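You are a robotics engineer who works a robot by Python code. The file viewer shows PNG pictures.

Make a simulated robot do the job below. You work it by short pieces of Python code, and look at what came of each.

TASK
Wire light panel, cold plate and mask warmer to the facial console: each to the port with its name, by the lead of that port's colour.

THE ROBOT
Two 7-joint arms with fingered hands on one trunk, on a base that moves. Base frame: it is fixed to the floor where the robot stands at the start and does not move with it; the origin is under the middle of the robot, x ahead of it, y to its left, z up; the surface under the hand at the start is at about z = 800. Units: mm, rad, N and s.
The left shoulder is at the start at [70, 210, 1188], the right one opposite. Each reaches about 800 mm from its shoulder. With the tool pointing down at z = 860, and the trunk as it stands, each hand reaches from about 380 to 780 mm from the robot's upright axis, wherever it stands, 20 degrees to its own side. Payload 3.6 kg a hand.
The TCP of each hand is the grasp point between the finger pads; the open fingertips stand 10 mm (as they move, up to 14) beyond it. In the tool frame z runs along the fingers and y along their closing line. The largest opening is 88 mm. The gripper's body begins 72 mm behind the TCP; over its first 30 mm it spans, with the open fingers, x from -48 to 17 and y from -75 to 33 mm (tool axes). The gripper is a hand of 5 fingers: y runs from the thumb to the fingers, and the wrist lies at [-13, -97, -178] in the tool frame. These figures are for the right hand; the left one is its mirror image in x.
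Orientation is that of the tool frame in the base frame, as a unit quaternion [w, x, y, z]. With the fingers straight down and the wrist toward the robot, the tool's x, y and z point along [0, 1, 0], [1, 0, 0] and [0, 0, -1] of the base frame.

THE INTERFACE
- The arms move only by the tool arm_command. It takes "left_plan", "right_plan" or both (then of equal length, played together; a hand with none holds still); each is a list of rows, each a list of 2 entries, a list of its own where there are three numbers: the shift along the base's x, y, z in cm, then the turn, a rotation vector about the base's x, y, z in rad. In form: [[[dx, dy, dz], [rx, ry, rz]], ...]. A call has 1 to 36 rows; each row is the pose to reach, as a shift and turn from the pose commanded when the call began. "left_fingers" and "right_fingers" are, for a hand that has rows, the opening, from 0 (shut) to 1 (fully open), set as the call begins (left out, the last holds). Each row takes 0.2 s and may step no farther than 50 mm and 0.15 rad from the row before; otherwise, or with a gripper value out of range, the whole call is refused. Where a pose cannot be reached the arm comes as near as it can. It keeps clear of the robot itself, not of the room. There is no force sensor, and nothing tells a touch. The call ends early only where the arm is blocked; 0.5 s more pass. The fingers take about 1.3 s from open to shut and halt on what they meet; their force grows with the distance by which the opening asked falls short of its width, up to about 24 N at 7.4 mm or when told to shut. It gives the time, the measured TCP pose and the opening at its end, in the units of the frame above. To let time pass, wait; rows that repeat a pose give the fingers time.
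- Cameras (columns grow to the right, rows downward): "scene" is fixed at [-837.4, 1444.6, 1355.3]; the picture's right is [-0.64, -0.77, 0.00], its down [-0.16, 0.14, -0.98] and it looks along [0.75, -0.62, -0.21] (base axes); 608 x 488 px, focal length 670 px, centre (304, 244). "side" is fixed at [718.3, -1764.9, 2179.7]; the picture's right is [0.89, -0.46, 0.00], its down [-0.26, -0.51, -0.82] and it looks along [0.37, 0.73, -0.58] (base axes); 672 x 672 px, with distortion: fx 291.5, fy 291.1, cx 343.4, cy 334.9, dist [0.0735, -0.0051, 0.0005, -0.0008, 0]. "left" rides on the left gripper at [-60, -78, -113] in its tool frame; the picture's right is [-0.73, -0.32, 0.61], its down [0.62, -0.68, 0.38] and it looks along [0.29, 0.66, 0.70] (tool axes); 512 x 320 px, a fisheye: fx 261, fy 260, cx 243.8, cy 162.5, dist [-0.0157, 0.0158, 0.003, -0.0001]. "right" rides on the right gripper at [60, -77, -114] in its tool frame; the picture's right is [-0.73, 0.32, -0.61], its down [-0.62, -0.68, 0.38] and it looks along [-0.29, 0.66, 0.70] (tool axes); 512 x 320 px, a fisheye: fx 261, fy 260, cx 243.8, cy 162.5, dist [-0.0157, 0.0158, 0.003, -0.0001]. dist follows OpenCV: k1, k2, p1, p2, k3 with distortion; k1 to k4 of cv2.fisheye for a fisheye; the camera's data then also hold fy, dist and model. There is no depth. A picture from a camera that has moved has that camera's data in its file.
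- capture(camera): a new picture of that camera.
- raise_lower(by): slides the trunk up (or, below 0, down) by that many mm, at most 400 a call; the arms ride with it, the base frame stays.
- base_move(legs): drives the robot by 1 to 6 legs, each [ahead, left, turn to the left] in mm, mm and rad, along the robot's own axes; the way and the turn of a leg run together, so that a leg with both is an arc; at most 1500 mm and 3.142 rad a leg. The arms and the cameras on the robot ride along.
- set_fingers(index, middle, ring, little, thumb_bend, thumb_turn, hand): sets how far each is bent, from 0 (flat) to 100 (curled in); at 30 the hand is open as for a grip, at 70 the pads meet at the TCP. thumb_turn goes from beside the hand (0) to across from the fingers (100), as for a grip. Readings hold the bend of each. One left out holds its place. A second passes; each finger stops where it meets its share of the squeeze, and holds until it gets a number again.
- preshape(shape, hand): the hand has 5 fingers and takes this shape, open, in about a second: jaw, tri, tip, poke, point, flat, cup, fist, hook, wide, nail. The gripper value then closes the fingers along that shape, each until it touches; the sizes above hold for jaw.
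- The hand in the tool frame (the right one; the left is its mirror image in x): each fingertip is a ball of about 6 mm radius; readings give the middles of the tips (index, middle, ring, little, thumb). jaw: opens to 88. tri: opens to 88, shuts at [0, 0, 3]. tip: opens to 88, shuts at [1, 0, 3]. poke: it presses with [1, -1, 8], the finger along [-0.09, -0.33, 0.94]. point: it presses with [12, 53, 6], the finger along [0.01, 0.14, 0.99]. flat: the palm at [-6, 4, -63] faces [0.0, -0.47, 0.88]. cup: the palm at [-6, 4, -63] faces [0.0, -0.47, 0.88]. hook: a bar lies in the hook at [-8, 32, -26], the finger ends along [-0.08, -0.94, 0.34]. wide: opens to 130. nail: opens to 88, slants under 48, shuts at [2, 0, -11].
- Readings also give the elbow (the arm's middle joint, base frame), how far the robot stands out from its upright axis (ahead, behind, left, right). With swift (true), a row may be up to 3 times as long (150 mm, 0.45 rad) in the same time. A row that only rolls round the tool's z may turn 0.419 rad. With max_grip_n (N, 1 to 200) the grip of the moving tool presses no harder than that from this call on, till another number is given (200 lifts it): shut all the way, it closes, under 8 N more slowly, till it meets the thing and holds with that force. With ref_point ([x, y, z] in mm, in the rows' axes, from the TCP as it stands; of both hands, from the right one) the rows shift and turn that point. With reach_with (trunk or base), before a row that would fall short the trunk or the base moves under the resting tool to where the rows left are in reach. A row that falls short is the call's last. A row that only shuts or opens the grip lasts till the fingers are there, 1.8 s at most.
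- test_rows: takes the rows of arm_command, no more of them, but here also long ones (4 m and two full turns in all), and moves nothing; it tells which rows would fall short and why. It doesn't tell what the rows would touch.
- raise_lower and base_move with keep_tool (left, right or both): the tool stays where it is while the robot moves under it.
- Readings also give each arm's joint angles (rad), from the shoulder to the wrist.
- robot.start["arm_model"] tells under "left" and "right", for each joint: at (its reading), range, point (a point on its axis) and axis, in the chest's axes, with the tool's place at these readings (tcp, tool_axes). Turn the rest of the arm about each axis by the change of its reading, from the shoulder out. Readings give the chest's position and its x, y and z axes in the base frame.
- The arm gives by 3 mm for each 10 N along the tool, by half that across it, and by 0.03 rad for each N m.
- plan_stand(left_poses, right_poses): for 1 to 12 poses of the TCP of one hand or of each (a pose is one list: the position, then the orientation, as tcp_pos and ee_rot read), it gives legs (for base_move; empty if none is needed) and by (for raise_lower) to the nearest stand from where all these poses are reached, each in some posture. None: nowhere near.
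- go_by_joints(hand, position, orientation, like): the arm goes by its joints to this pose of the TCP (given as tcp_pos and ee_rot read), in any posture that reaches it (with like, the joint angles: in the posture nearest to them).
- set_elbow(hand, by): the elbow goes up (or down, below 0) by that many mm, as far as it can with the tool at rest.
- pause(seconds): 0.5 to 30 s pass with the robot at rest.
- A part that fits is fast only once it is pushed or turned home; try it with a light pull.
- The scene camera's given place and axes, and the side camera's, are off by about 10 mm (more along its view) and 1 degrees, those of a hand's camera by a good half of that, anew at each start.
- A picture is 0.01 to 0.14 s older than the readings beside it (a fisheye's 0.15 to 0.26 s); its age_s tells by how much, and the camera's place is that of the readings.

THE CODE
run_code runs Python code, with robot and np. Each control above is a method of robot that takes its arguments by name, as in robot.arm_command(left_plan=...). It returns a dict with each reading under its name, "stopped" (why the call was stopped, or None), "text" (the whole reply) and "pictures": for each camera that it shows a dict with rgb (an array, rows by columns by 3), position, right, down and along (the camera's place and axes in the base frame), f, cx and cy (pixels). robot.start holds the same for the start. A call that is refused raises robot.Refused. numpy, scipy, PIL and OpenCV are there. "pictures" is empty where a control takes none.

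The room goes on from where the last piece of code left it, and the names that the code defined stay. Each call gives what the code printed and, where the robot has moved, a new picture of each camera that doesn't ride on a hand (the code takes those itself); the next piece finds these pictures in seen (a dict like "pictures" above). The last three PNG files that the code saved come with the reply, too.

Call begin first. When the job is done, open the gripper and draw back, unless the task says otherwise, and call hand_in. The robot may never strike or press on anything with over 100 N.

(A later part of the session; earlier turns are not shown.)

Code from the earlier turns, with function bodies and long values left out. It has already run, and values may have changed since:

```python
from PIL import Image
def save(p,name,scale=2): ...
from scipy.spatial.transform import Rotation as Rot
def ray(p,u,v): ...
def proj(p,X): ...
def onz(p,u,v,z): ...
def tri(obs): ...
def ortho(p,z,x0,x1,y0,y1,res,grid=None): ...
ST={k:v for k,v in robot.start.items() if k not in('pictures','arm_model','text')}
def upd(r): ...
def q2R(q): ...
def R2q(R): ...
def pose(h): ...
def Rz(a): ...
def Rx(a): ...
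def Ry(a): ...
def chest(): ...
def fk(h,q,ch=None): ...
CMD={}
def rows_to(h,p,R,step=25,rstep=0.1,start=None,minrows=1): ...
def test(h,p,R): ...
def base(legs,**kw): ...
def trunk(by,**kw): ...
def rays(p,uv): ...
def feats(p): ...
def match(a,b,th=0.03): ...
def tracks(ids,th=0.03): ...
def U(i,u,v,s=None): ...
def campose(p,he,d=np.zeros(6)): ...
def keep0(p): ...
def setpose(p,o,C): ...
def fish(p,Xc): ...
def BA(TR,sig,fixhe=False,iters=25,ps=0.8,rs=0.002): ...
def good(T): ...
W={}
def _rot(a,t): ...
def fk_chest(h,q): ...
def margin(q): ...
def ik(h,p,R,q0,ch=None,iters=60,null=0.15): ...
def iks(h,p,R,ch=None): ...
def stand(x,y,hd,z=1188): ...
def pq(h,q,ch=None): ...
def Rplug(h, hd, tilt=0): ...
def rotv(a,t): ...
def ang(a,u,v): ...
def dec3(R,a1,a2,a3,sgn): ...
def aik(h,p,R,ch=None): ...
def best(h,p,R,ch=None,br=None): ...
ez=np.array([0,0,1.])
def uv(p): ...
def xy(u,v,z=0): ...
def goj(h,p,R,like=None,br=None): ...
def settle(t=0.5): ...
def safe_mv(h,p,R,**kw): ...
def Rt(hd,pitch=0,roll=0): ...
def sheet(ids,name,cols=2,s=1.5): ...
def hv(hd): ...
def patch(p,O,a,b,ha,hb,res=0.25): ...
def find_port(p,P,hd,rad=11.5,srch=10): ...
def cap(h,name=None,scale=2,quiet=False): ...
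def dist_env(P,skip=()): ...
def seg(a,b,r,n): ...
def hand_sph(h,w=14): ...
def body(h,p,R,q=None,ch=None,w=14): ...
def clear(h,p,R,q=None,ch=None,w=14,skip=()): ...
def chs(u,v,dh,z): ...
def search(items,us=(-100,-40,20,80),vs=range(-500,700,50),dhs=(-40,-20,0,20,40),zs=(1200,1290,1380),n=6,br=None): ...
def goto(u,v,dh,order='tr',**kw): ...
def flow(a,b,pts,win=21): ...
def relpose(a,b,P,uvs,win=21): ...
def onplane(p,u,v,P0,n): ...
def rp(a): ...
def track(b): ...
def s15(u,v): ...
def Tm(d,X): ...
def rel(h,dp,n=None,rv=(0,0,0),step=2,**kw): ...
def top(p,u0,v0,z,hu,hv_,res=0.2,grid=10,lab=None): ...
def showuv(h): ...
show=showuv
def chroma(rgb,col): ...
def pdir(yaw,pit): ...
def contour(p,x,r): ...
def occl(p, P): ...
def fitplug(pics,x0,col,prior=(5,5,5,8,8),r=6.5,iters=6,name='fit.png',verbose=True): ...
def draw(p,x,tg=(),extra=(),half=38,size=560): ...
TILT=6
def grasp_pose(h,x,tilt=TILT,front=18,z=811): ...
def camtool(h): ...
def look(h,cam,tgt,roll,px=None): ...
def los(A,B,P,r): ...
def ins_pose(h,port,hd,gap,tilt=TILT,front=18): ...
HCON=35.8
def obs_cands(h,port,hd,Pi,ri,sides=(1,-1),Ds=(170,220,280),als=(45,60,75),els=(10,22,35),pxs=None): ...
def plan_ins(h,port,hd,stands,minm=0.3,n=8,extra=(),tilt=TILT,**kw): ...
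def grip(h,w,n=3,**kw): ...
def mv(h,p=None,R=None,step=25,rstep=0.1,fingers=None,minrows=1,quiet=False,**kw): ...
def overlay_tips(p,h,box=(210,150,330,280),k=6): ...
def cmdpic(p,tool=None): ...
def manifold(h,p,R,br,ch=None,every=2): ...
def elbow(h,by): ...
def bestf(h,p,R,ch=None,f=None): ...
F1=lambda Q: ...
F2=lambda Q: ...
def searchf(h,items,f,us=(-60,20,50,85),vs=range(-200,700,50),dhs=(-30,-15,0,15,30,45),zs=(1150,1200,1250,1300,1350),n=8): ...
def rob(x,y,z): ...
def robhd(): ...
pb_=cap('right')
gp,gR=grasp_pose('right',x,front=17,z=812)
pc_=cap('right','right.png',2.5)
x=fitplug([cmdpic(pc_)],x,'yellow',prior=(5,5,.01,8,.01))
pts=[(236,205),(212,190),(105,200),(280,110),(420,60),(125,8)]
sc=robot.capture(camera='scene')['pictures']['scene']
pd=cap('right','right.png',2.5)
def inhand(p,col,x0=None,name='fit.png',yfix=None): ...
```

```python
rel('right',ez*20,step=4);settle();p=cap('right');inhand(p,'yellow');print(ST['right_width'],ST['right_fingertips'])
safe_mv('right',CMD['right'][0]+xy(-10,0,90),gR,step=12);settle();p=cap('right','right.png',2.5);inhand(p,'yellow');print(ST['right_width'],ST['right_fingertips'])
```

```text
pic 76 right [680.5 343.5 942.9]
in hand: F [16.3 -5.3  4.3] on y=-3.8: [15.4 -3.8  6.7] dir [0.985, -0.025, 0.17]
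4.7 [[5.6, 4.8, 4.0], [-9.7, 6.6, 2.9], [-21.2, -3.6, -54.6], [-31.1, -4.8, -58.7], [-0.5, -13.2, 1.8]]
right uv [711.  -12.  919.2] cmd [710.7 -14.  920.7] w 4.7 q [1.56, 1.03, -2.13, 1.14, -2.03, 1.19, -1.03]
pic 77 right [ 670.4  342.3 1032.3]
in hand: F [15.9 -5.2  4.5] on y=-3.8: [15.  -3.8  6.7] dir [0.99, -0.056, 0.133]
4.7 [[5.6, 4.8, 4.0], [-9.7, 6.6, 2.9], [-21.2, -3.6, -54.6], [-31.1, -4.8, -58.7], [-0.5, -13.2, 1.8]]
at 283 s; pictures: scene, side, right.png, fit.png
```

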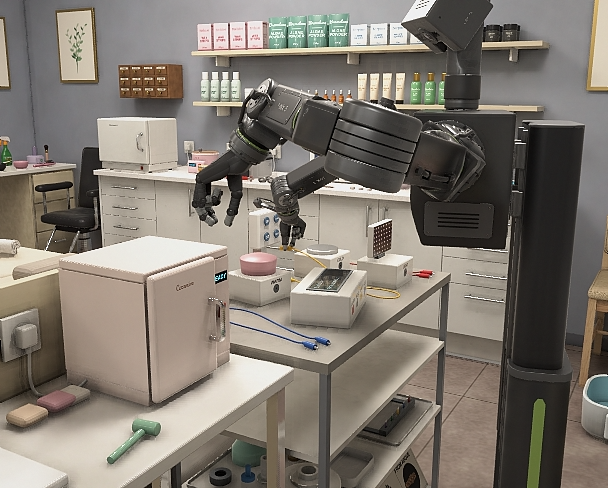

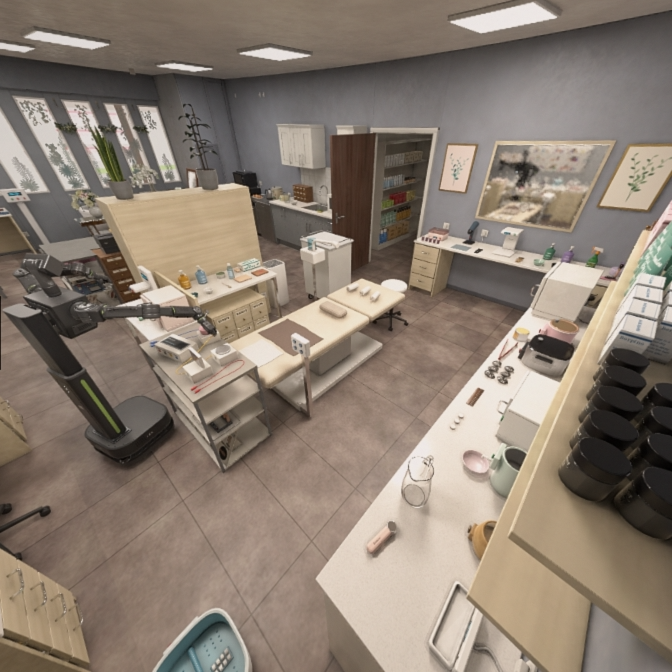

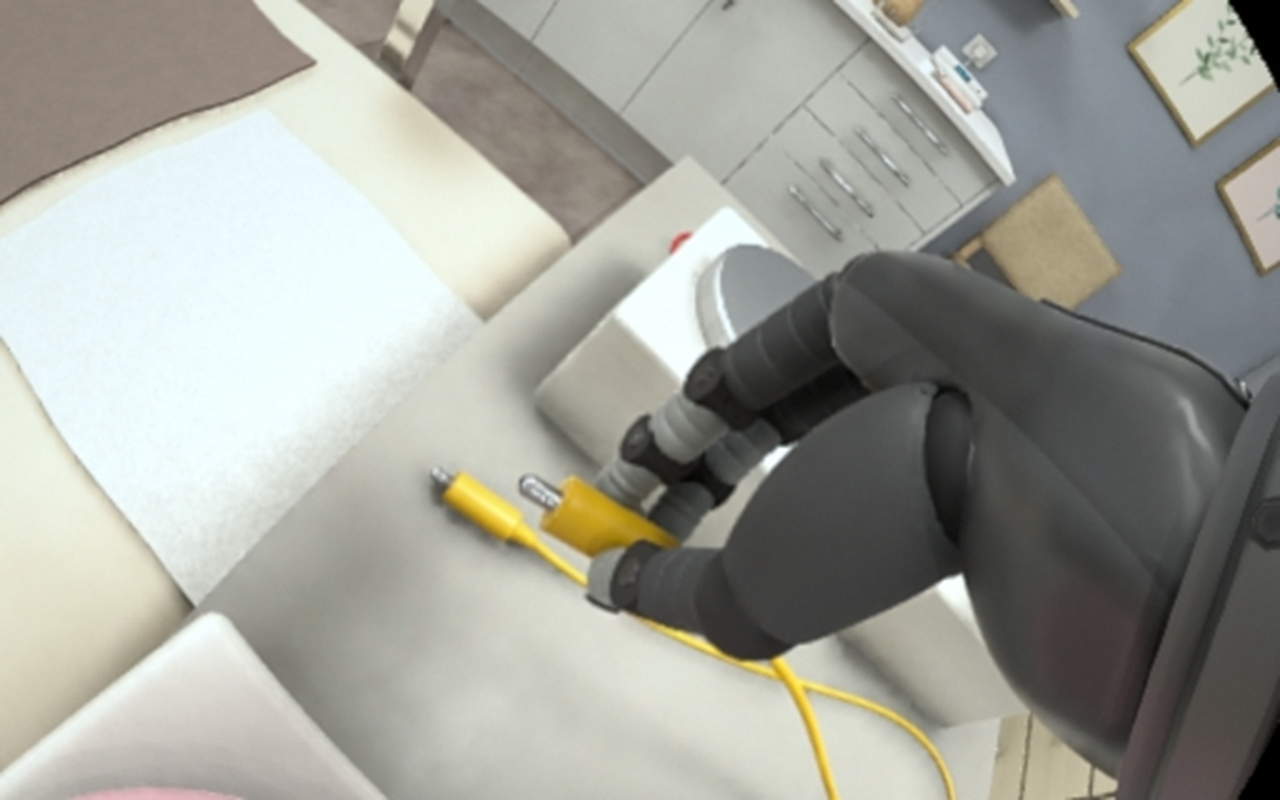

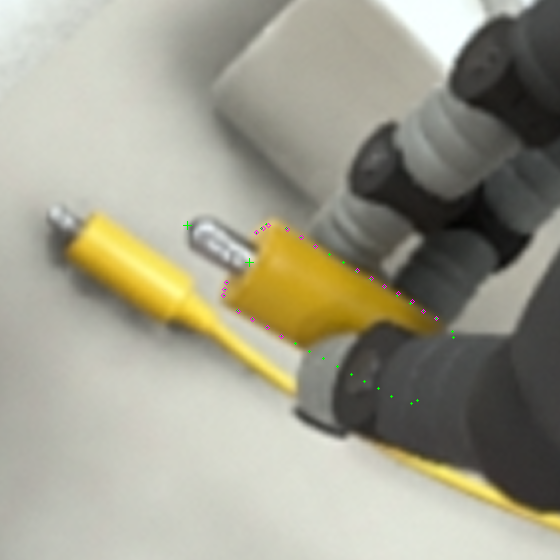

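```python
F1p=lambda Q:(Q[:,2]<-0.3)&(Q[:,1]<1.45)&(Q[:,5]>0)
def pathm(h,wps,f,n=4):
    for a,b in zip(wps[:-1],wps[1:]):
        ms=[]
        for t in np.linspace(0,1,n+1):
            w=np.array(a)*(1-t)+np.array(b)*t;ms.append(round(float(bestf(h,xy(*w[:3]),Rplug(h,w[3],TILT),chs(*w[4:]),f)[0]),2))
        print(b,ms)
ip,iR=ins_pose('right',W['cYel'],HCON,14);print(uv(ip))
pathm('right',[(711,-14,920,29,45,399,16,1252),(680,-14,930,36,45,399,16,1330),(560,0,950,45,45,399,16,1330),(560,0,950,45,45,399,16,1390),(470,20,950,45,45,399,16,1390),(470,20,950,45,10,560,-10,1390),(470,20,950,45,10,560,-10,1300),(400,60,930,45,10,560,-10,1300),(400,60,930,45,0,660,-35,1300),(380,80,880,36,0,660,-35,1300),(395,82,844,36,0,660,-35,1300)],F1p)
```

```text
[395.   82.3 843.6]
(680, -14, 930, 36, 45, 399, 16, 1330) [0.24, 0.28, 0.32, 0.36, 0.39]
(560, 0, 950, 45, 45, 399, 16, 1330) [0.39, 0.35, 0.3, 0.25, 0.14]
(560, 0, 950, 45, 45, 399, 16, 1390) [0.14, 0.28, 0.3, 0.31, 0.29]
(470, 20, 950, 45, 45, 399, 16, 1390) [0.29, 0.25, 0.22, 0.15, 0.12]
(470, 20, 950, 45, 10, 560, -10, 1390) [0.12, 0.17, 0.24, 0.3, 0.42]
(470, 20, 950, 45, 10, 560, -10, 1300) [0.42, 0.42, 0.44, 0.46, 0.43]
(400, 60, 930, 45, 10, 560, -10, 1300) [0.43, 0.39, 0.36, 0.35, 0.32]
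(400, 60, 930, 45, 0, 660, -35, 1300) [0.32, 0.36, 0.45, 0.52, 0.58]
(380, 80, 880, 36, 0, 660, -35, 1300) [0.58, 0.56, 0.54, 0.52, 0.51]
(395, 82, 844, 36, 0, 660, -35, 1300) [0.51, 0.53, 0.54, 0.55, 0.55]
at 283 s; pictures: none, as the robot has not moved
```

```python
trunk(80,keep_tool='right');show('right')
safe_mv('right',xy(610,-10,945),Rplug('right',40,TILT),step=15)
print([round(float(bestf('right',xy(610,-10,945),Rplug('right',40,TILT),chs(*s),F1p)[0]),2) for s in[(45,399,16,1330),(45,399,0,1330),(45,460,0,1330),(45,500,0,1330)]])
goto(45,470,0,order='rt',keep_tool='right');show('right')
safe_mv('right',xy(490,10,950),Rplug('right',42,TILT),step=15)
settle();p=cap('right','right.png',2.5);inhand(p,'yellow')
```

```text
trunk None [-100.9, 390.3, 1335.0]
right uv [711.1 -11.6 919.8] cmd None w 4.6 q [1.34, 0.88, -2.14, 0.9, -1.96, 1.01, -1.0]
right uv [610.9 -10.9 945. ] cmd [610. -10. 945.] w 2.9 q [1.49, 1.31, -2.18, 1.62, -2.37, 1.13, -0.83]
[0.29, 0.3, 0.39, 0.46]
base None [-127.9, 452.3, 0.358]
 at uv [ 46.8 467.7] dh -0.9881109343165306
right uv [611.5 -11.8 943.8] cmd None w 0.1 q [1.44, 0.92, -2.1, 1.26, -2.25, 1.0, -1.08]
right uv [488.6   9.2 951.1] cmd [490.  10. 950.] w 0.1 q [1.46, 1.27, -2.14, 1.85, -2.54, 1.18, -0.87]
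pic 78 right [ 434.1  279.8 1062.9]
in hand: F [19.9 -1.4  7.8] on y=0.7: [18.8  0.7 10.8] dir [0.997, 0.003, 0.082]
at 294 s; pictures: scene, side, right.png, fit.png
```

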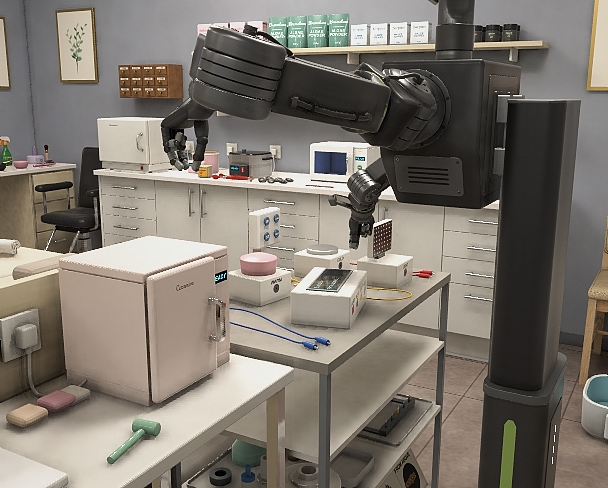

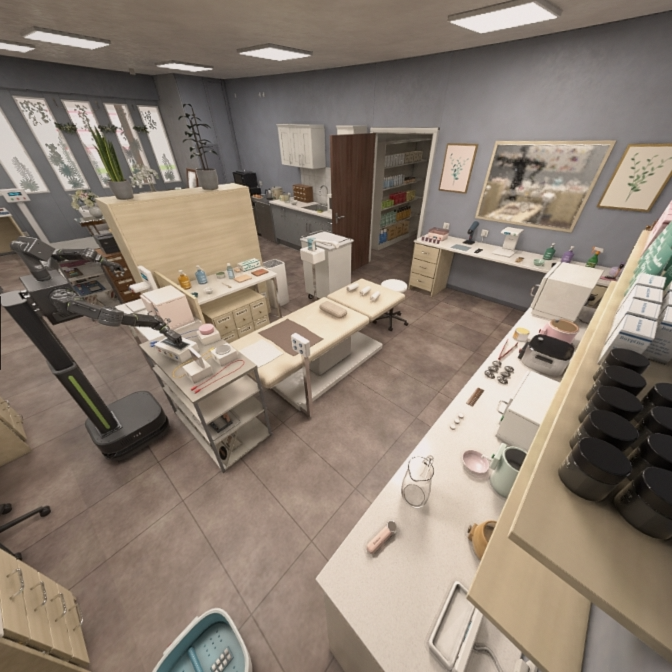

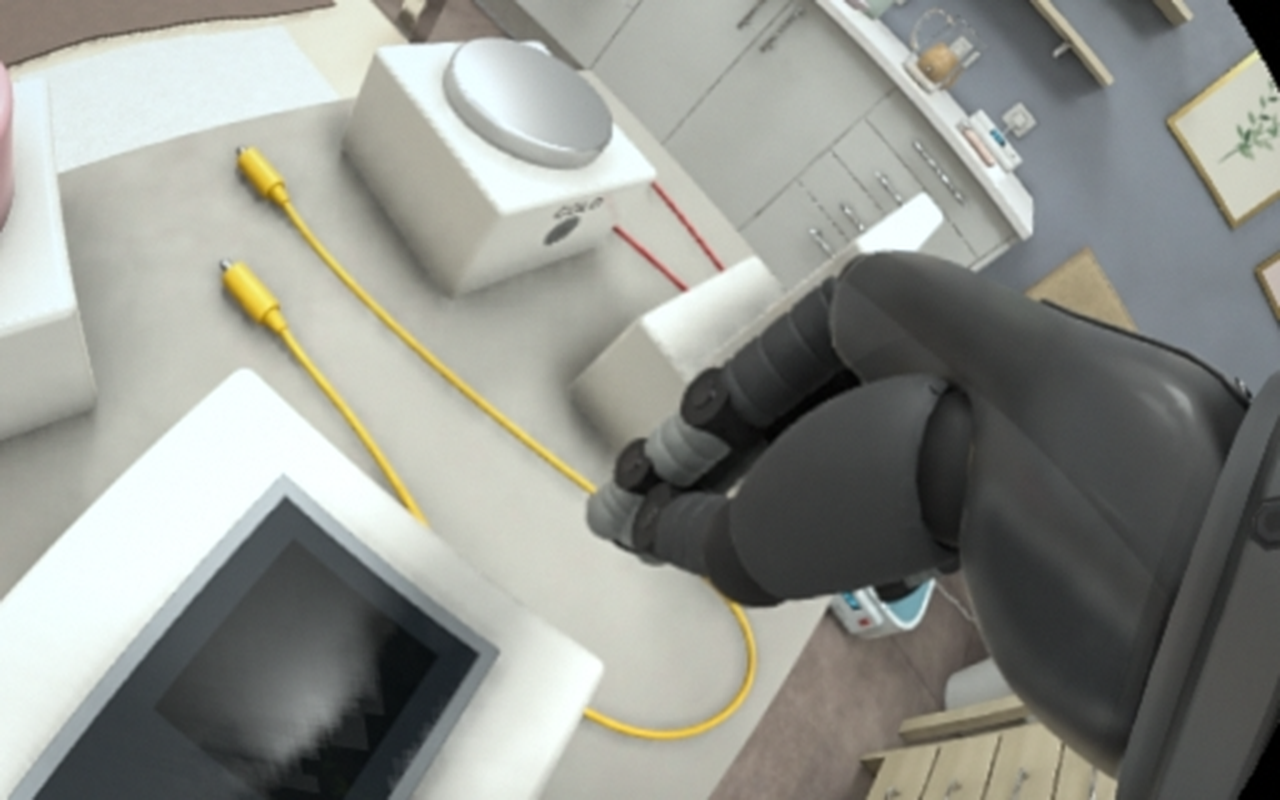

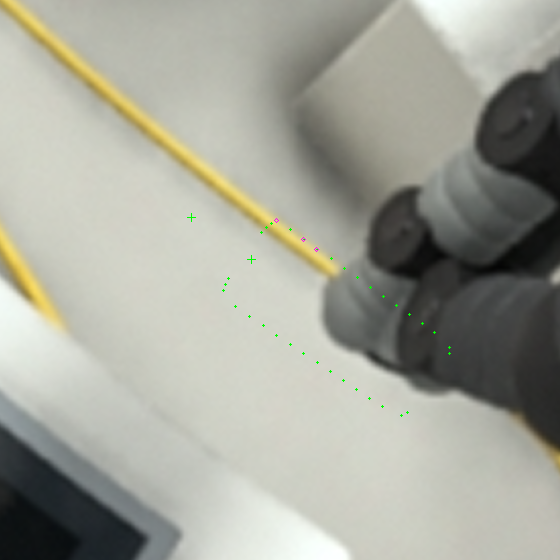

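```python
a=onz(p,232/2.5,272/2.5,806.5);b=onz(p,268/2.5,315/2.5,806.5);print(uv(a),uv(b))
xa=fitplug([p],list(a)+[np.degrees(np.arctan2(*(a-b)[1::-1])),0],'yellow',prior=(5,5,.01,8,.01))
xb=fitplug([p],list(xy(744,-52,806.5))+[28,0],'yellow',prior=(5,5,.01,8,.01),name=None)
def grasp_pose(h,x,tilt=0,front=16.5,z=809,roll=2.5):
    R=Rplug(h,x[3],tilt);R=Rot.from_rotvec(hv(x[3])*np.radians(roll)*(-1 if h=='right' else 1)).as_matrix()@R
    p=x[:3]-hv(x[3])*(front+3*np.sin(np.radians(tilt)));p[2]=z;return p,R
gp,gR=grasp_pose('right',xa);print(uv(gp),(gR@[0,-13,2.3])[2],(gR@[7,13,3.5])[2])
c=gp+gR@camtool('right')[0];print('cam',uv(c),np.hypot(*(uv(c)[:2]-[718,125.5]))-52)
for z in(1335,1290,1250,1200):print(z,bestf('right',gp,gR,chs(47,468,-1,z),F1p)[0],bestf('right',gp+ez*100,gR,chs(47,468,-1,z),F1p)[0])
print(clear('right',gp,gR,w=30,skip=('table',)))
```

```text
[674.8  -9.4 806.5] [645.  -13.6 806.5]
plug F uv [674.6  -9.7 806.5] yaw 30.5 pitch -0.0 r 6.89 n [34] rms 0.11
plug F uv [745.  -51.6 806.5] yaw 28.1 pitch -0.0 r 6.78 n [37] rms 0.13
[658.3 -12.3 809. ] -2.864862945387641 -2.929616739787134
cam [704.8  79.8 912.2] -4.382669153818945
1335 -1 -1
1290 -1 0.331269006484463
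1250 -1 0.2667104378000773
1200 0.3527267725728005 0.2039464891259435
[(-19.0, 'pot', 35), (15.0, 'console', 32), (19.0, 'warm', 32)]
at 294 s; pictures: fit.png
```

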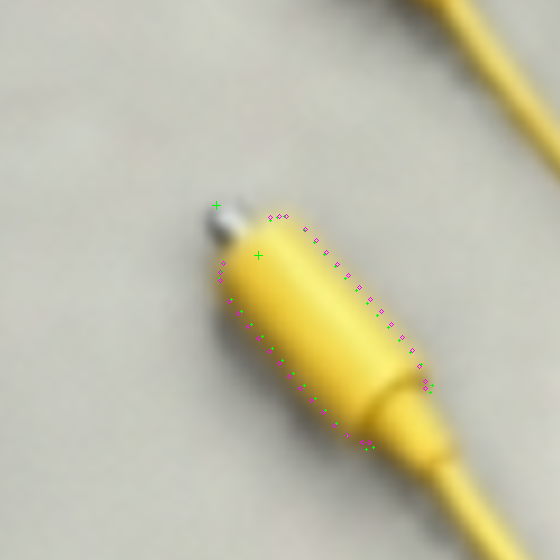

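```python
gp,gR=grasp_pose('right',xa,tilt=4,roll=-13,z=813);gp=gp+hv(xa[3]-90)*(-0.5)
c=gp+gR@camtool('right')[0];print('cam',uv(c),np.hypot(*(uv(c)[:2]-[718,125.5]))-52,clear('right',gp,gR,w=26,skip=('table',)))
print([(gp+gR@np.array(t))[2].round(1) for t in([7,19,3.5],[-7,19,3.2],[0,-19,2.3])])
for z in(1250,1220,1200):print(z,[round(float(bestf('right',a,gR,chs(47,468,-1,z),F1p)[0]),2) for a in(gp,gp+ez*100,xy(460,-60,815),xy(460,-60,900))])
grip('right',26)
safe_mv('right',xy(600,-15,940),gR)
trunk(-110,keep_tool='right');show('right')
print(test('right',gp,gR)[:150])
```

```text
cam [702.   47.9 938.6] 27.23316691345356 [(19.0, 'pot', 35), (30.0, 'console', 32), (45.0, 'cold', 28)]
[np.float64(805.8), np.float64(805.1), np.float64(815.0)]
1250 [-1.0, 0.38, 0.52, 0.31]
1220 [-1.0, 0.34, 0.41, 0.12]
1200 [0.44, 0.31, 0.38, 0.0]
grip 25.8 [58.0, 58.0, 95.0, 96.0, 58.0, 100.0] [6.6, 18.3, 3.5] [-7.0, 18.7, 3.4] [0.1, -19.7, 2.1]
right uv [598.7 -15.1 941.5] cmd [600. -15. 940.] w 25.8 q [1.44, 0.93, -2.05, 1.13, -1.88, 1.0, -1.28]
trunk None [-125.1, 456.1, 1222.2]
right uv [598.3 -15.2 942. ] cmd None w 25.8 q [1.68, 1.06, -2.03, 1.33, -1.87, 1.24, -1.33]
every row is in reach
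right fingertips at the last pose, as now bent (base frame): [[632.0, 217.0, 805.0], [619.0, 210.0, 803.0], [597.0, 213.0, 858.0
at 300 s; pictures: scene, side
```

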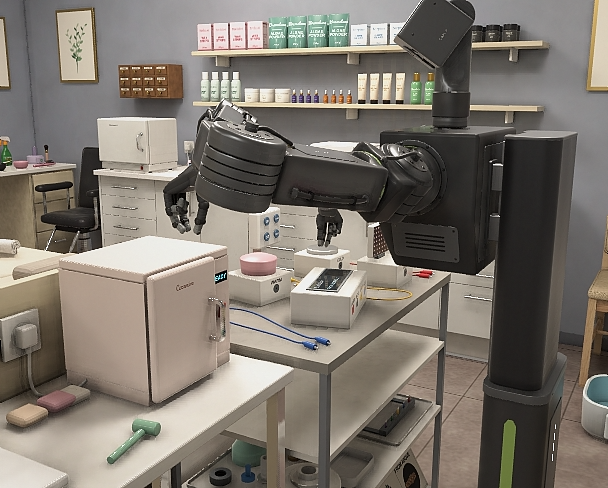

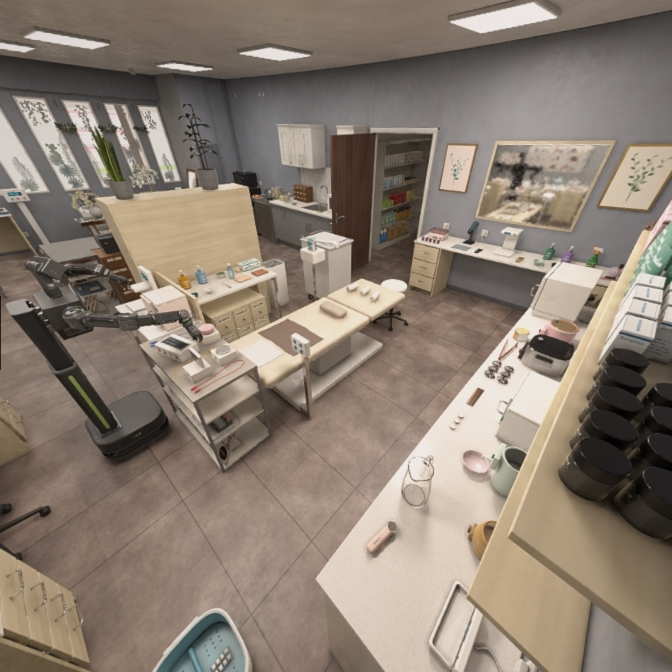

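```python
gp,gR=grasp_pose('right',xa,tilt=5,roll=-6,z=812)
c=gp+gR@camtool('right')[0];print('cam',uv(c),np.hypot(*(uv(c)[:2]-[718,125.5]))-52)
safe_mv('right',gp+ez*90,gR);safe_mv('right',gp+ez*25,gR,step=12);settle();p=cap('right')
x=fitplug([p],xa,'yellow',prior=(5,5,.01,8,.01));off=CMD['right'][0]-0.5*(pose('right')[0]+p['position']-gR@camtool('right')[0]);print('cmd-actual',uv(off))
gp,gR=grasp_pose('right',x,tilt=5,roll=-6,z=812,front=15.5)
safe_mv('right',gp+off,gR,step=4);settle();p=cap('right','right.png',2.5);show('right')
```

```text
cam [697.7  61.7 931.2] 14.89895344699545
right uv [656.7 -12.3 900.4] cmd [658.1 -12.3 902. ] w 25.8 q [1.53, 0.8, -2.03, 1.0, -1.92, 1.13, -1.3]
right uv [657.4 -13.9 834.8] cmd [658.1 -12.3 837. ] w 25.8 q [1.36, 0.7, -2.02, 0.79, -1.9, 1.0, -1.32]
pic 79 right [625.5 312.1 953.4]
plug F uv [673.4  -9.3 806.5] yaw 30.9 pitch 0.0 r 6.73 n [28] rms 0.10
cmd-actual [1.1 1.1 2.6]
right uv [658.2 -10.8 812.6] cmd [659.  -10.8 814.6] w 25.8 q [1.3, 0.64, -2.0, 0.69, -1.88, 0.96, -1.34]
pic 80 right [625.8 315.4 930.9]
right uv [658.2 -10.7 812.4] cmd [659.  -10.8 814.6] w 25.8 q [1.3, 0.64, -2.0, 0.69, -1.88, 0.96, -1.34]
at 305 s; pictures: scene, side, fit.png, right.png
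```

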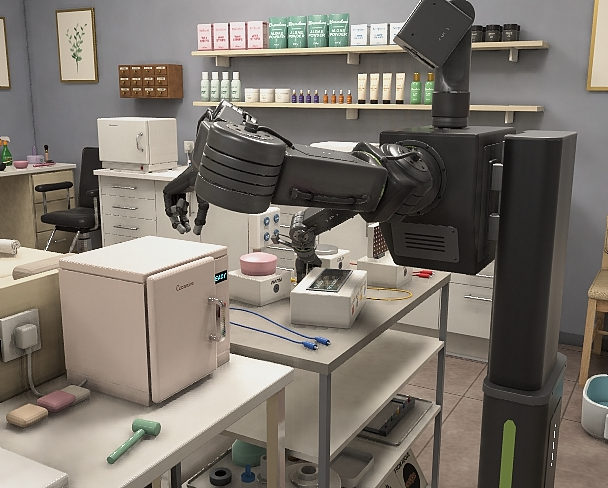

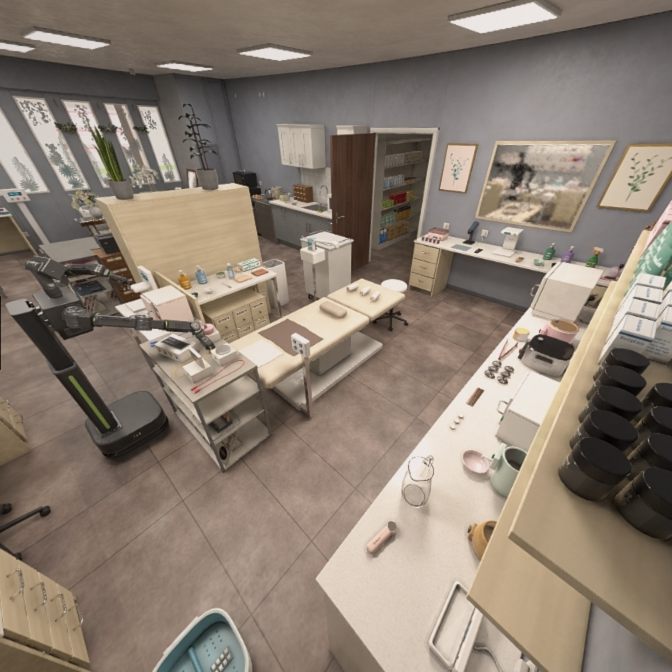

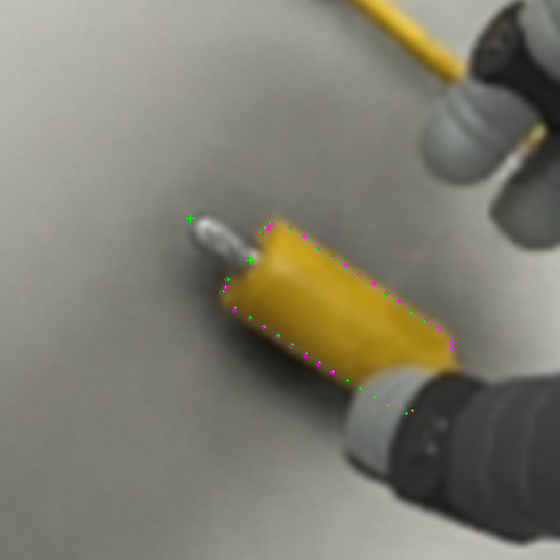

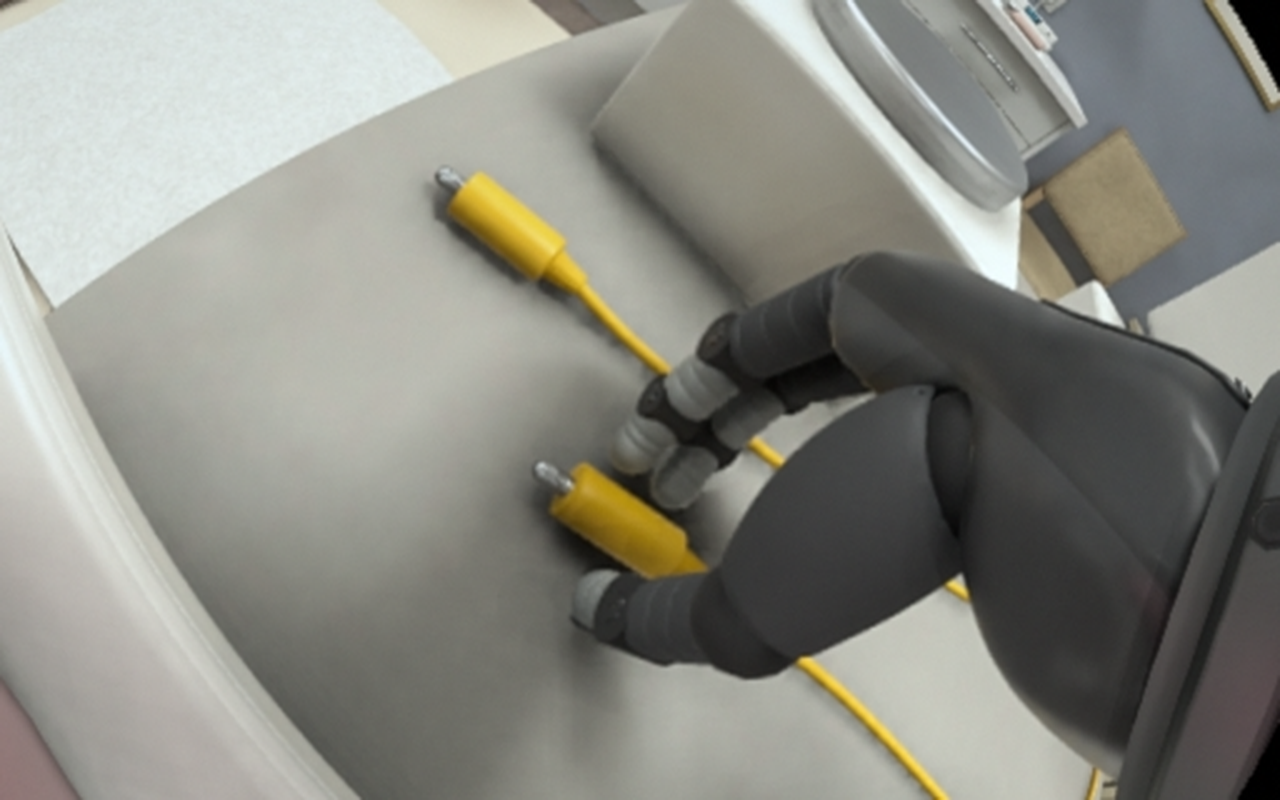

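```python
def touch_down(h,P,n=6,pre=None):
    a=pre or cap(h,quiet=True);out=[]
    for i in range(n):
        rel(h,-ez*1.0,n=1);settle();b=cap(h,quiet=True)
        q=proj(a,P);f=flow(a,b,[q],15)[0];e=proj(dict(a,position=a['position']-ez),P)-q
        m=float(np.array(f)@e/(e@e));out.append(m);print(' cmd z %.1f read %.1f moved %.2f'%(CMD[h][0][2],pose(h)[0][2],m),f);a=b
        if m<0.45:break
    return out
o=touch_down('right',x[:3]+hv(x[3])*3,pre=p)
print(ST['right_fingertips'])
```

```text
cmd z 813.6 read 812.5 moved -0.00 (0.14, 0.23)
[[6.6, 18.3, 3.5], [-7.0, 18.7, 3.4], [-20.9, -5.8, -46.9], [-29.7, -7.8, -52.4], [0.1, -19.7, 2.1]]
at 306 s; pictures: scene, side
```

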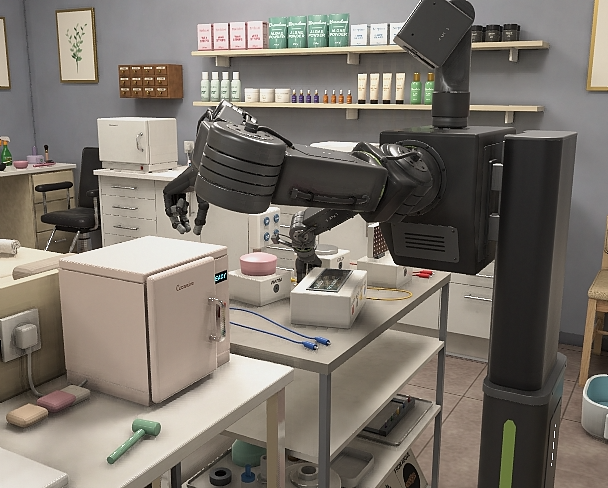

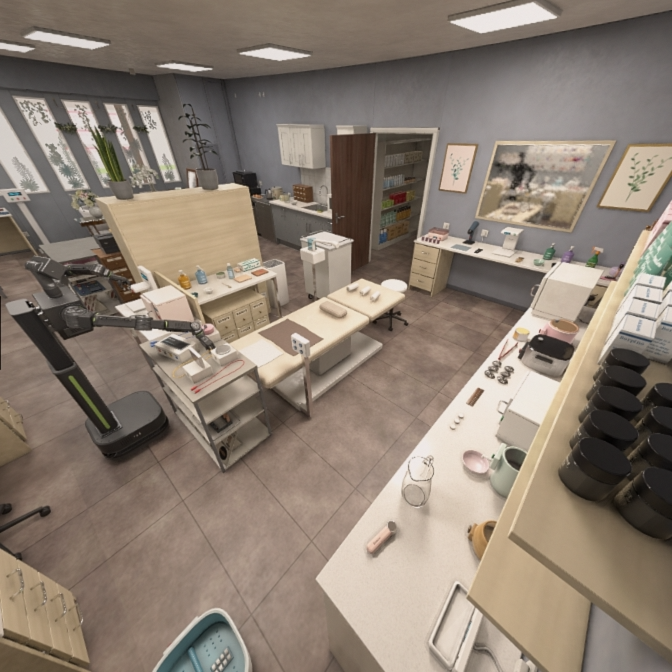

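```python
rel('right',ez*0.7,n=1)
grip('right',0,n=6,max_grip_n=7);settle();p=cap('right',quiet=True);inhand(p,'yellow')
rel('right',ez*6,step=2);print(ST['right_width'])
tR=Rz(-4)@gR
for tp in(xy(600,-45,820),xy(530,-55,820),xy(460,-55,820)):
    print(clear('right',tp,tR,skip=('table',)))
    if not safe_mv('right',tp,tR,step=8):break
    settle();p=cap('right',quiet=True);inhand(p,'yellow');print(ST['right_width'],ST['right_fingertips'])
    if ST['right_width']<3:break
save(p,'right.png',2.5)
```

```text
grip 6.8 [67.0, 67.0, 100.0, 100.0, 65.0, 100.0] [6.9, 9.5, 3.4] [-7.2, 7.6, 3.7] [-0.5, -11.3, 2.1]
in hand: F [16.  -3.   4.6] on y=-1.4: [15.1 -1.4  6.9] dir [0.997, 0.05, 0.052]
6.0
[(20.0, 'cold', 4), (27.0, 'console', 32), (40.0, 'pot', 35)]
right uv [600.3 -46.  820.6] cmd [600. -45. 820.] w 6.5 q [1.38, 0.89, -2.06, 1.05, -2.01, 1.0, -1.14]
in hand: F [16.1 -3.3  4.7] on y=-1.6: [15.1 -1.6  7.3] dir [1.0, 0.012, -0.016]
6.5 [[6.9, 9.5, 3.4], [-7.2, 7.6, 3.7], [-21.4, -4.5, -52.1], [-29.9, -5.5, -56.8], [1.9, -11.7, 2.3]]
[(23.0, 'console', 32), (34.0, 'panel', 28), (37.0, 'light', 4)]
right uv [530.7 -57.4 819. ] cmd [530. -55. 820.] w 6.5 q [1.41, 1.12, -2.1, 1.39, -2.18, 1.02, -0.99]
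in hand: F [16.2 -3.1  5. ] on y=-1.6: [15.3 -1.6  7.2] dir [1.0, 0.013, -0.014]
6.5 [[6.9, 9.5, 3.4], [-7.2, 7.6, 3.7], [-21.4, -4.5, -52.1], [-29.9, -5.5, -56.8], [1.9, -11.7, 2.3]]
[(19.0, 'console', 18), (35.0, 'panel', 4), (36.0, 'light', 4)]
right uv [459.  -56.1 818.9] cmd [460. -55. 820.] w 5.3 q [1.45, 1.33, -2.16, 1.67, -2.33, 1.06, -0.88]
in hand: F [16.  -3.4  5.3] on y=-1.5: [14.9 -1.5  8.1] dir [0.997, 0.06, 0.057]
5.3 [[6.9, 9.5, 3.4], [-7.2, 7.6, 3.7], [-21.4, -4.5, -52.1], [-29.9, -5.5, -56.8], [0.6, -11.5, 3.6]]
at 318 s; pictures: scene, side, fit.png, right.png
```

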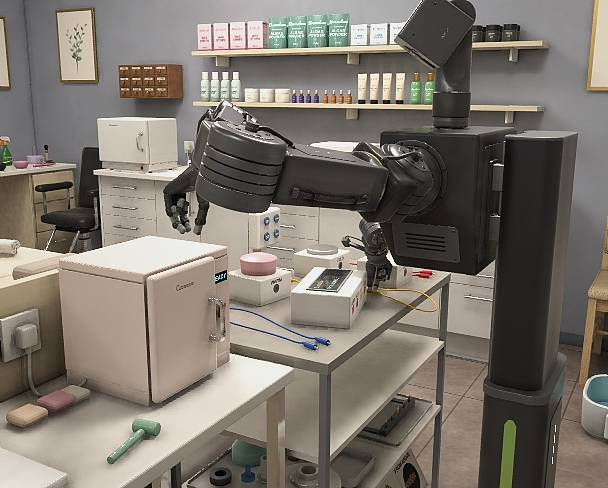

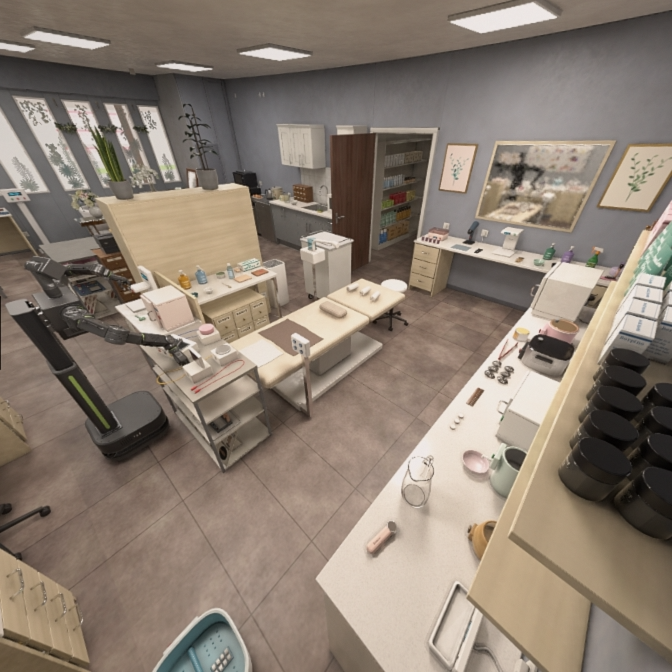

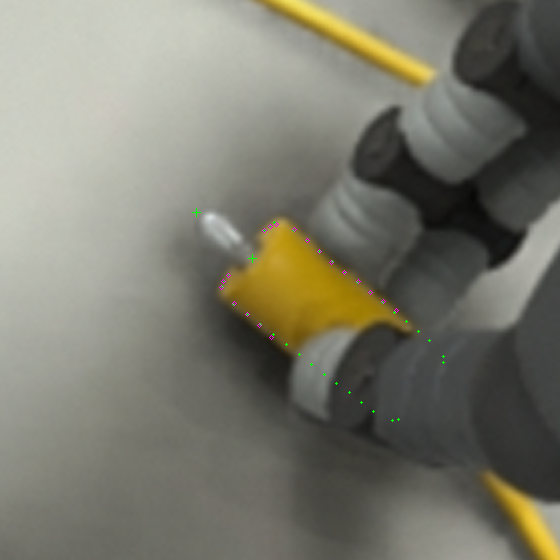

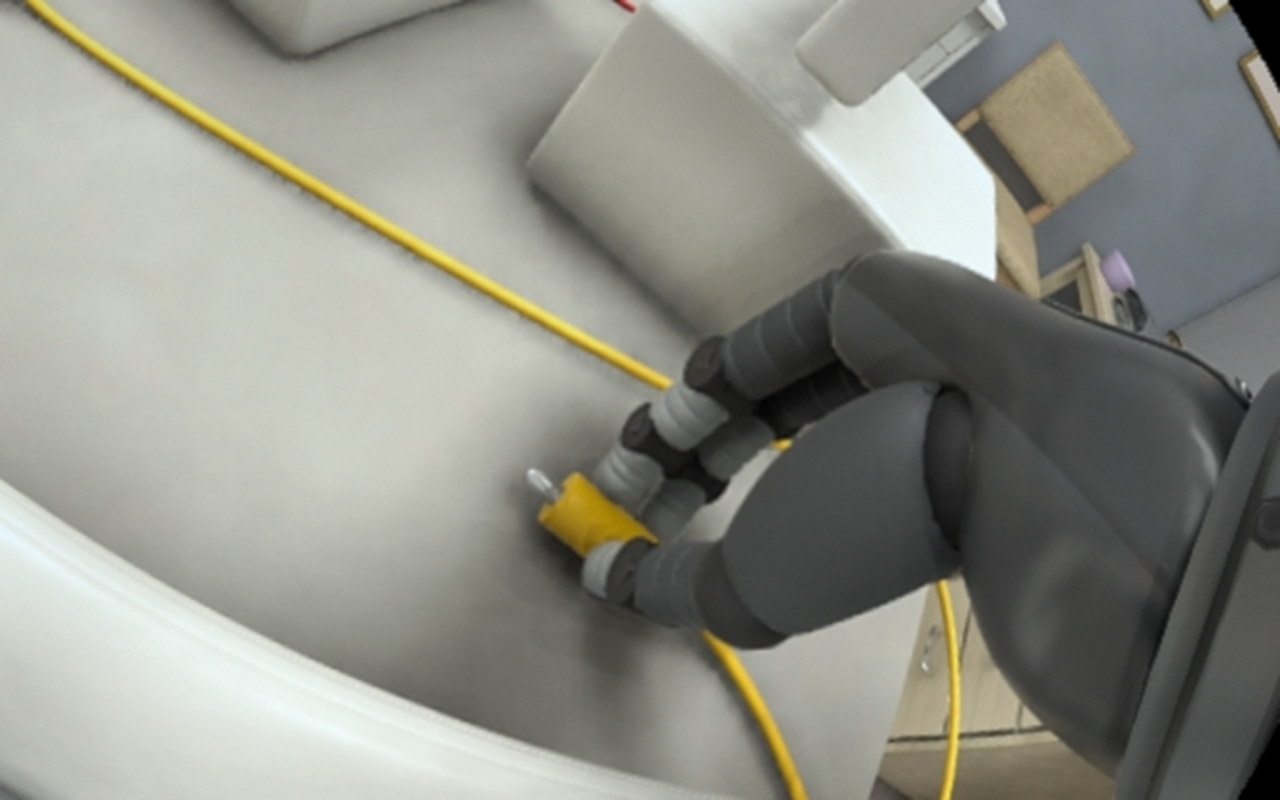

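```python
rel('right',-ez*5,step=1.5);grip('right',26,n=3);rel('right',ez*14,step=4);settle();p=cap('right')
def offs(h,p):
    t,R=p['tool'];return CMD[h][0]-0.5*(t+p['position']-R@camtool(h)[0])
x=fitplug([p],list(xy(475,-54,806.5))+[28,0],'yellow',prior=(8,8,.01,10,.01));off=offs('right',p);print(uv(off))
gp,gR=grasp_pose('right',x,tilt=0,roll=2.5,z=811,front=15.5)
print(clear('right',gp,gR,w=26,skip=('table',)))
safe_mv('right',gp+off+ez*10,gR,step=4);settle();p=cap('right')
x=fitplug([p],x,'yellow',prior=(8,8,.01,10,.01));off=0.5*(off+offs('right',p));print(uv(off))
gp,gR=grasp_pose('right',x,tilt=0,roll=2.5,z=812,front=15.5)
safe_mv('right',gp+off,gR,step=3);settle()
o=touch_down('right',x[:3]+hv(x[3])*3);p=cap('right','right.png',2.5);print(ST['right_fingertips'])
```

```text
grip 24.4 [58.0, 58.0, 95.0, 96.0, 59.0, 100.0] [7.7, 17.3, 4.4] [-7.2, 18.9, 3.6] [-0.2, -20.5, 3.3]
pic 86 right [460.9 198.7 945.7]
plug F uv [473.8 -58.2 806.5] yaw -7.9 pitch 0.0 r 6.79 n [26] rms 0.18
[2.3 0.9 0.9]
[(-3.0, 'console', 30), (37.0, 'light', 4), (46.0, 'panel', 4)]
right uv [462.3 -49.6 820.7] cmd [462.5 -49.6 821.9] w 24.8 q [1.47, 1.04, -2.22, 1.41, -1.93, 1.41, -0.52]
pic 87 right [518.8 199.1 923.9]
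plug F uv [474.8 -56.3 806.5] yaw -8.0 pitch 0.0 r 6.76 n [27] rms 0.11
[1.2 0.2 1. ]
right uv [462.  -49.2 811.5] cmd [462.6 -48.4 813. ] w 24.8 q [1.44, 1.02, -2.21, 1.38, -1.93, 1.39, -0.52]
 cmd z 812.0 read 812.6 moved 1.20 (1.58, -0.17)
 cmd z 811.0 read 811.9 moved 0.25 (0.49, 0.25)
pic 91 right [521.1 198.6 915.1]
[[7.7, 17.3, 4.4], [-7.2, 18.9, 3.6], [-20.8, -5.2, -46.2], [-30.8, -7.0, -51.5], [-0.1, -19.0, 2.8]]
at 329 s; pictures: scene, side, fit.png, right.png
```

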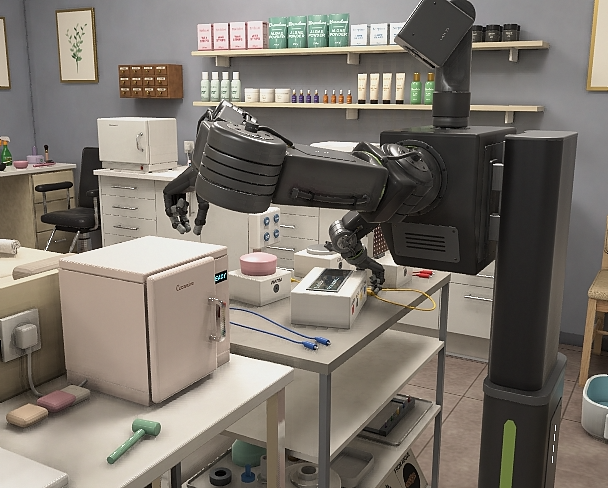

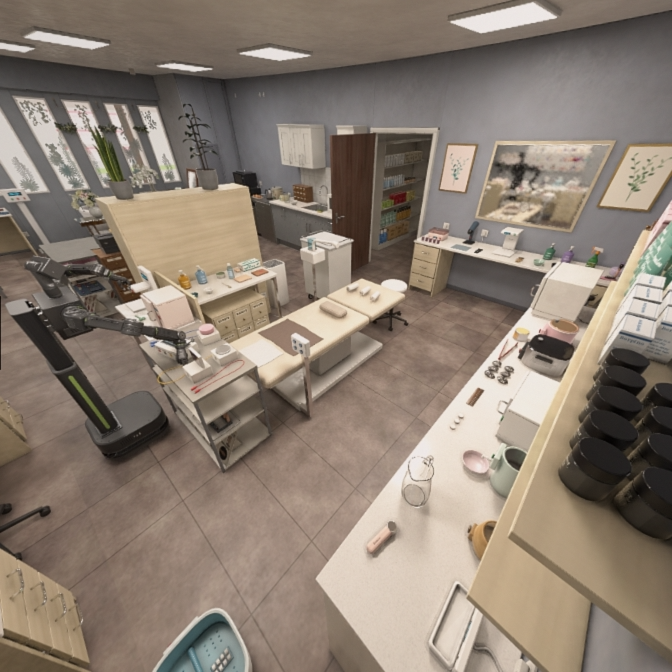

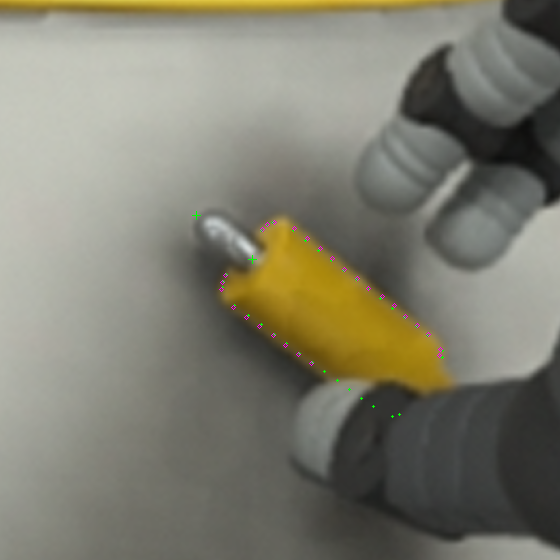

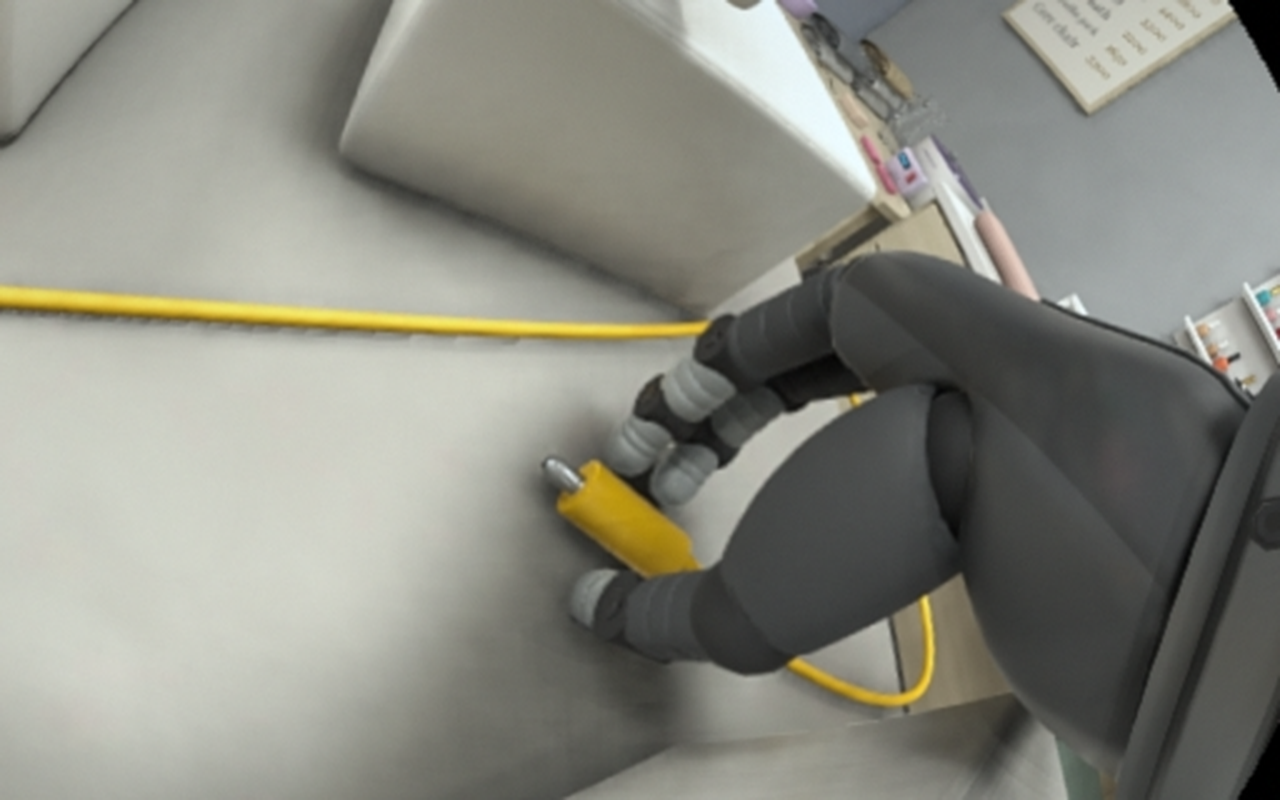

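```python
grip('right',0,n=6,max_grip_n=8);settle();p=cap('right',quiet=True);inhand(p,'yellow')
rel('right',ez*14,step=2);settle();p0_=cap('right',quiet=True);inhand(p0_,'yellow');print(ST['right_width'])
TILT=0
safe_mv('right',xy(455,-60,825),Rplug('right',25,0),step=5,rstep=0.05)
for i in range(3):
    rel('right',xy(-20,0),step=10);rel('right',xy(20,0),step=10);settle(3);p=cap('right',quiet=True);inhand(p,'yellow');print(ST['right_width'],ST['time_s'],flow(p0_,p,[(228,194)],15))
save(p,'right.png',2.5)
```

```text
grip 6.8 [67.0, 67.0, 99.0, 100.0, 64.0, 100.0] [6.6, 6.4, 4.3] [-7.8, 8.8, 2.6] [0.3, -14.6, 2.7]
in hand: F [13.9 -4.7  2.3] on y=-3.5: [13.2 -3.5  4. ] dir [0.998, -0.04, 0.042]
in hand: F [13.7 -4.6  2.4] on y=-3.5: [13.  -3.5  4.1] dir [0.999, -0.041, 0.036]
6.1
right uv [455.8 -61.3 824.8] cmd [455. -60. 825.] w 6.1 q [1.56, 1.26, -2.29, 1.66, -2.31, 1.19, -0.84]
in hand: F [14.2 -5.3  1.2] on y=-3.5: [13.1 -3.5  3.8] dir [0.999, -0.046, 0.026]
6.1 341.9 [(0.47, 0.06)]
in hand: F [14.1 -5.5  1.2] on y=-3.8: [13.  -3.8  3.7] dir [0.998, -0.069, -0.002]
6.3 346.8 [(1.23, 1.15)]
in hand: F [14.1 -5.4  1. ] on y=-3.7: [13.  -3.7  3.5] dir [0.999, -0.041, 0.024]
6.3 351.6 [(0.5, 0.12)]
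at 352 s; pictures: scene, side, fit.png, right.png
```

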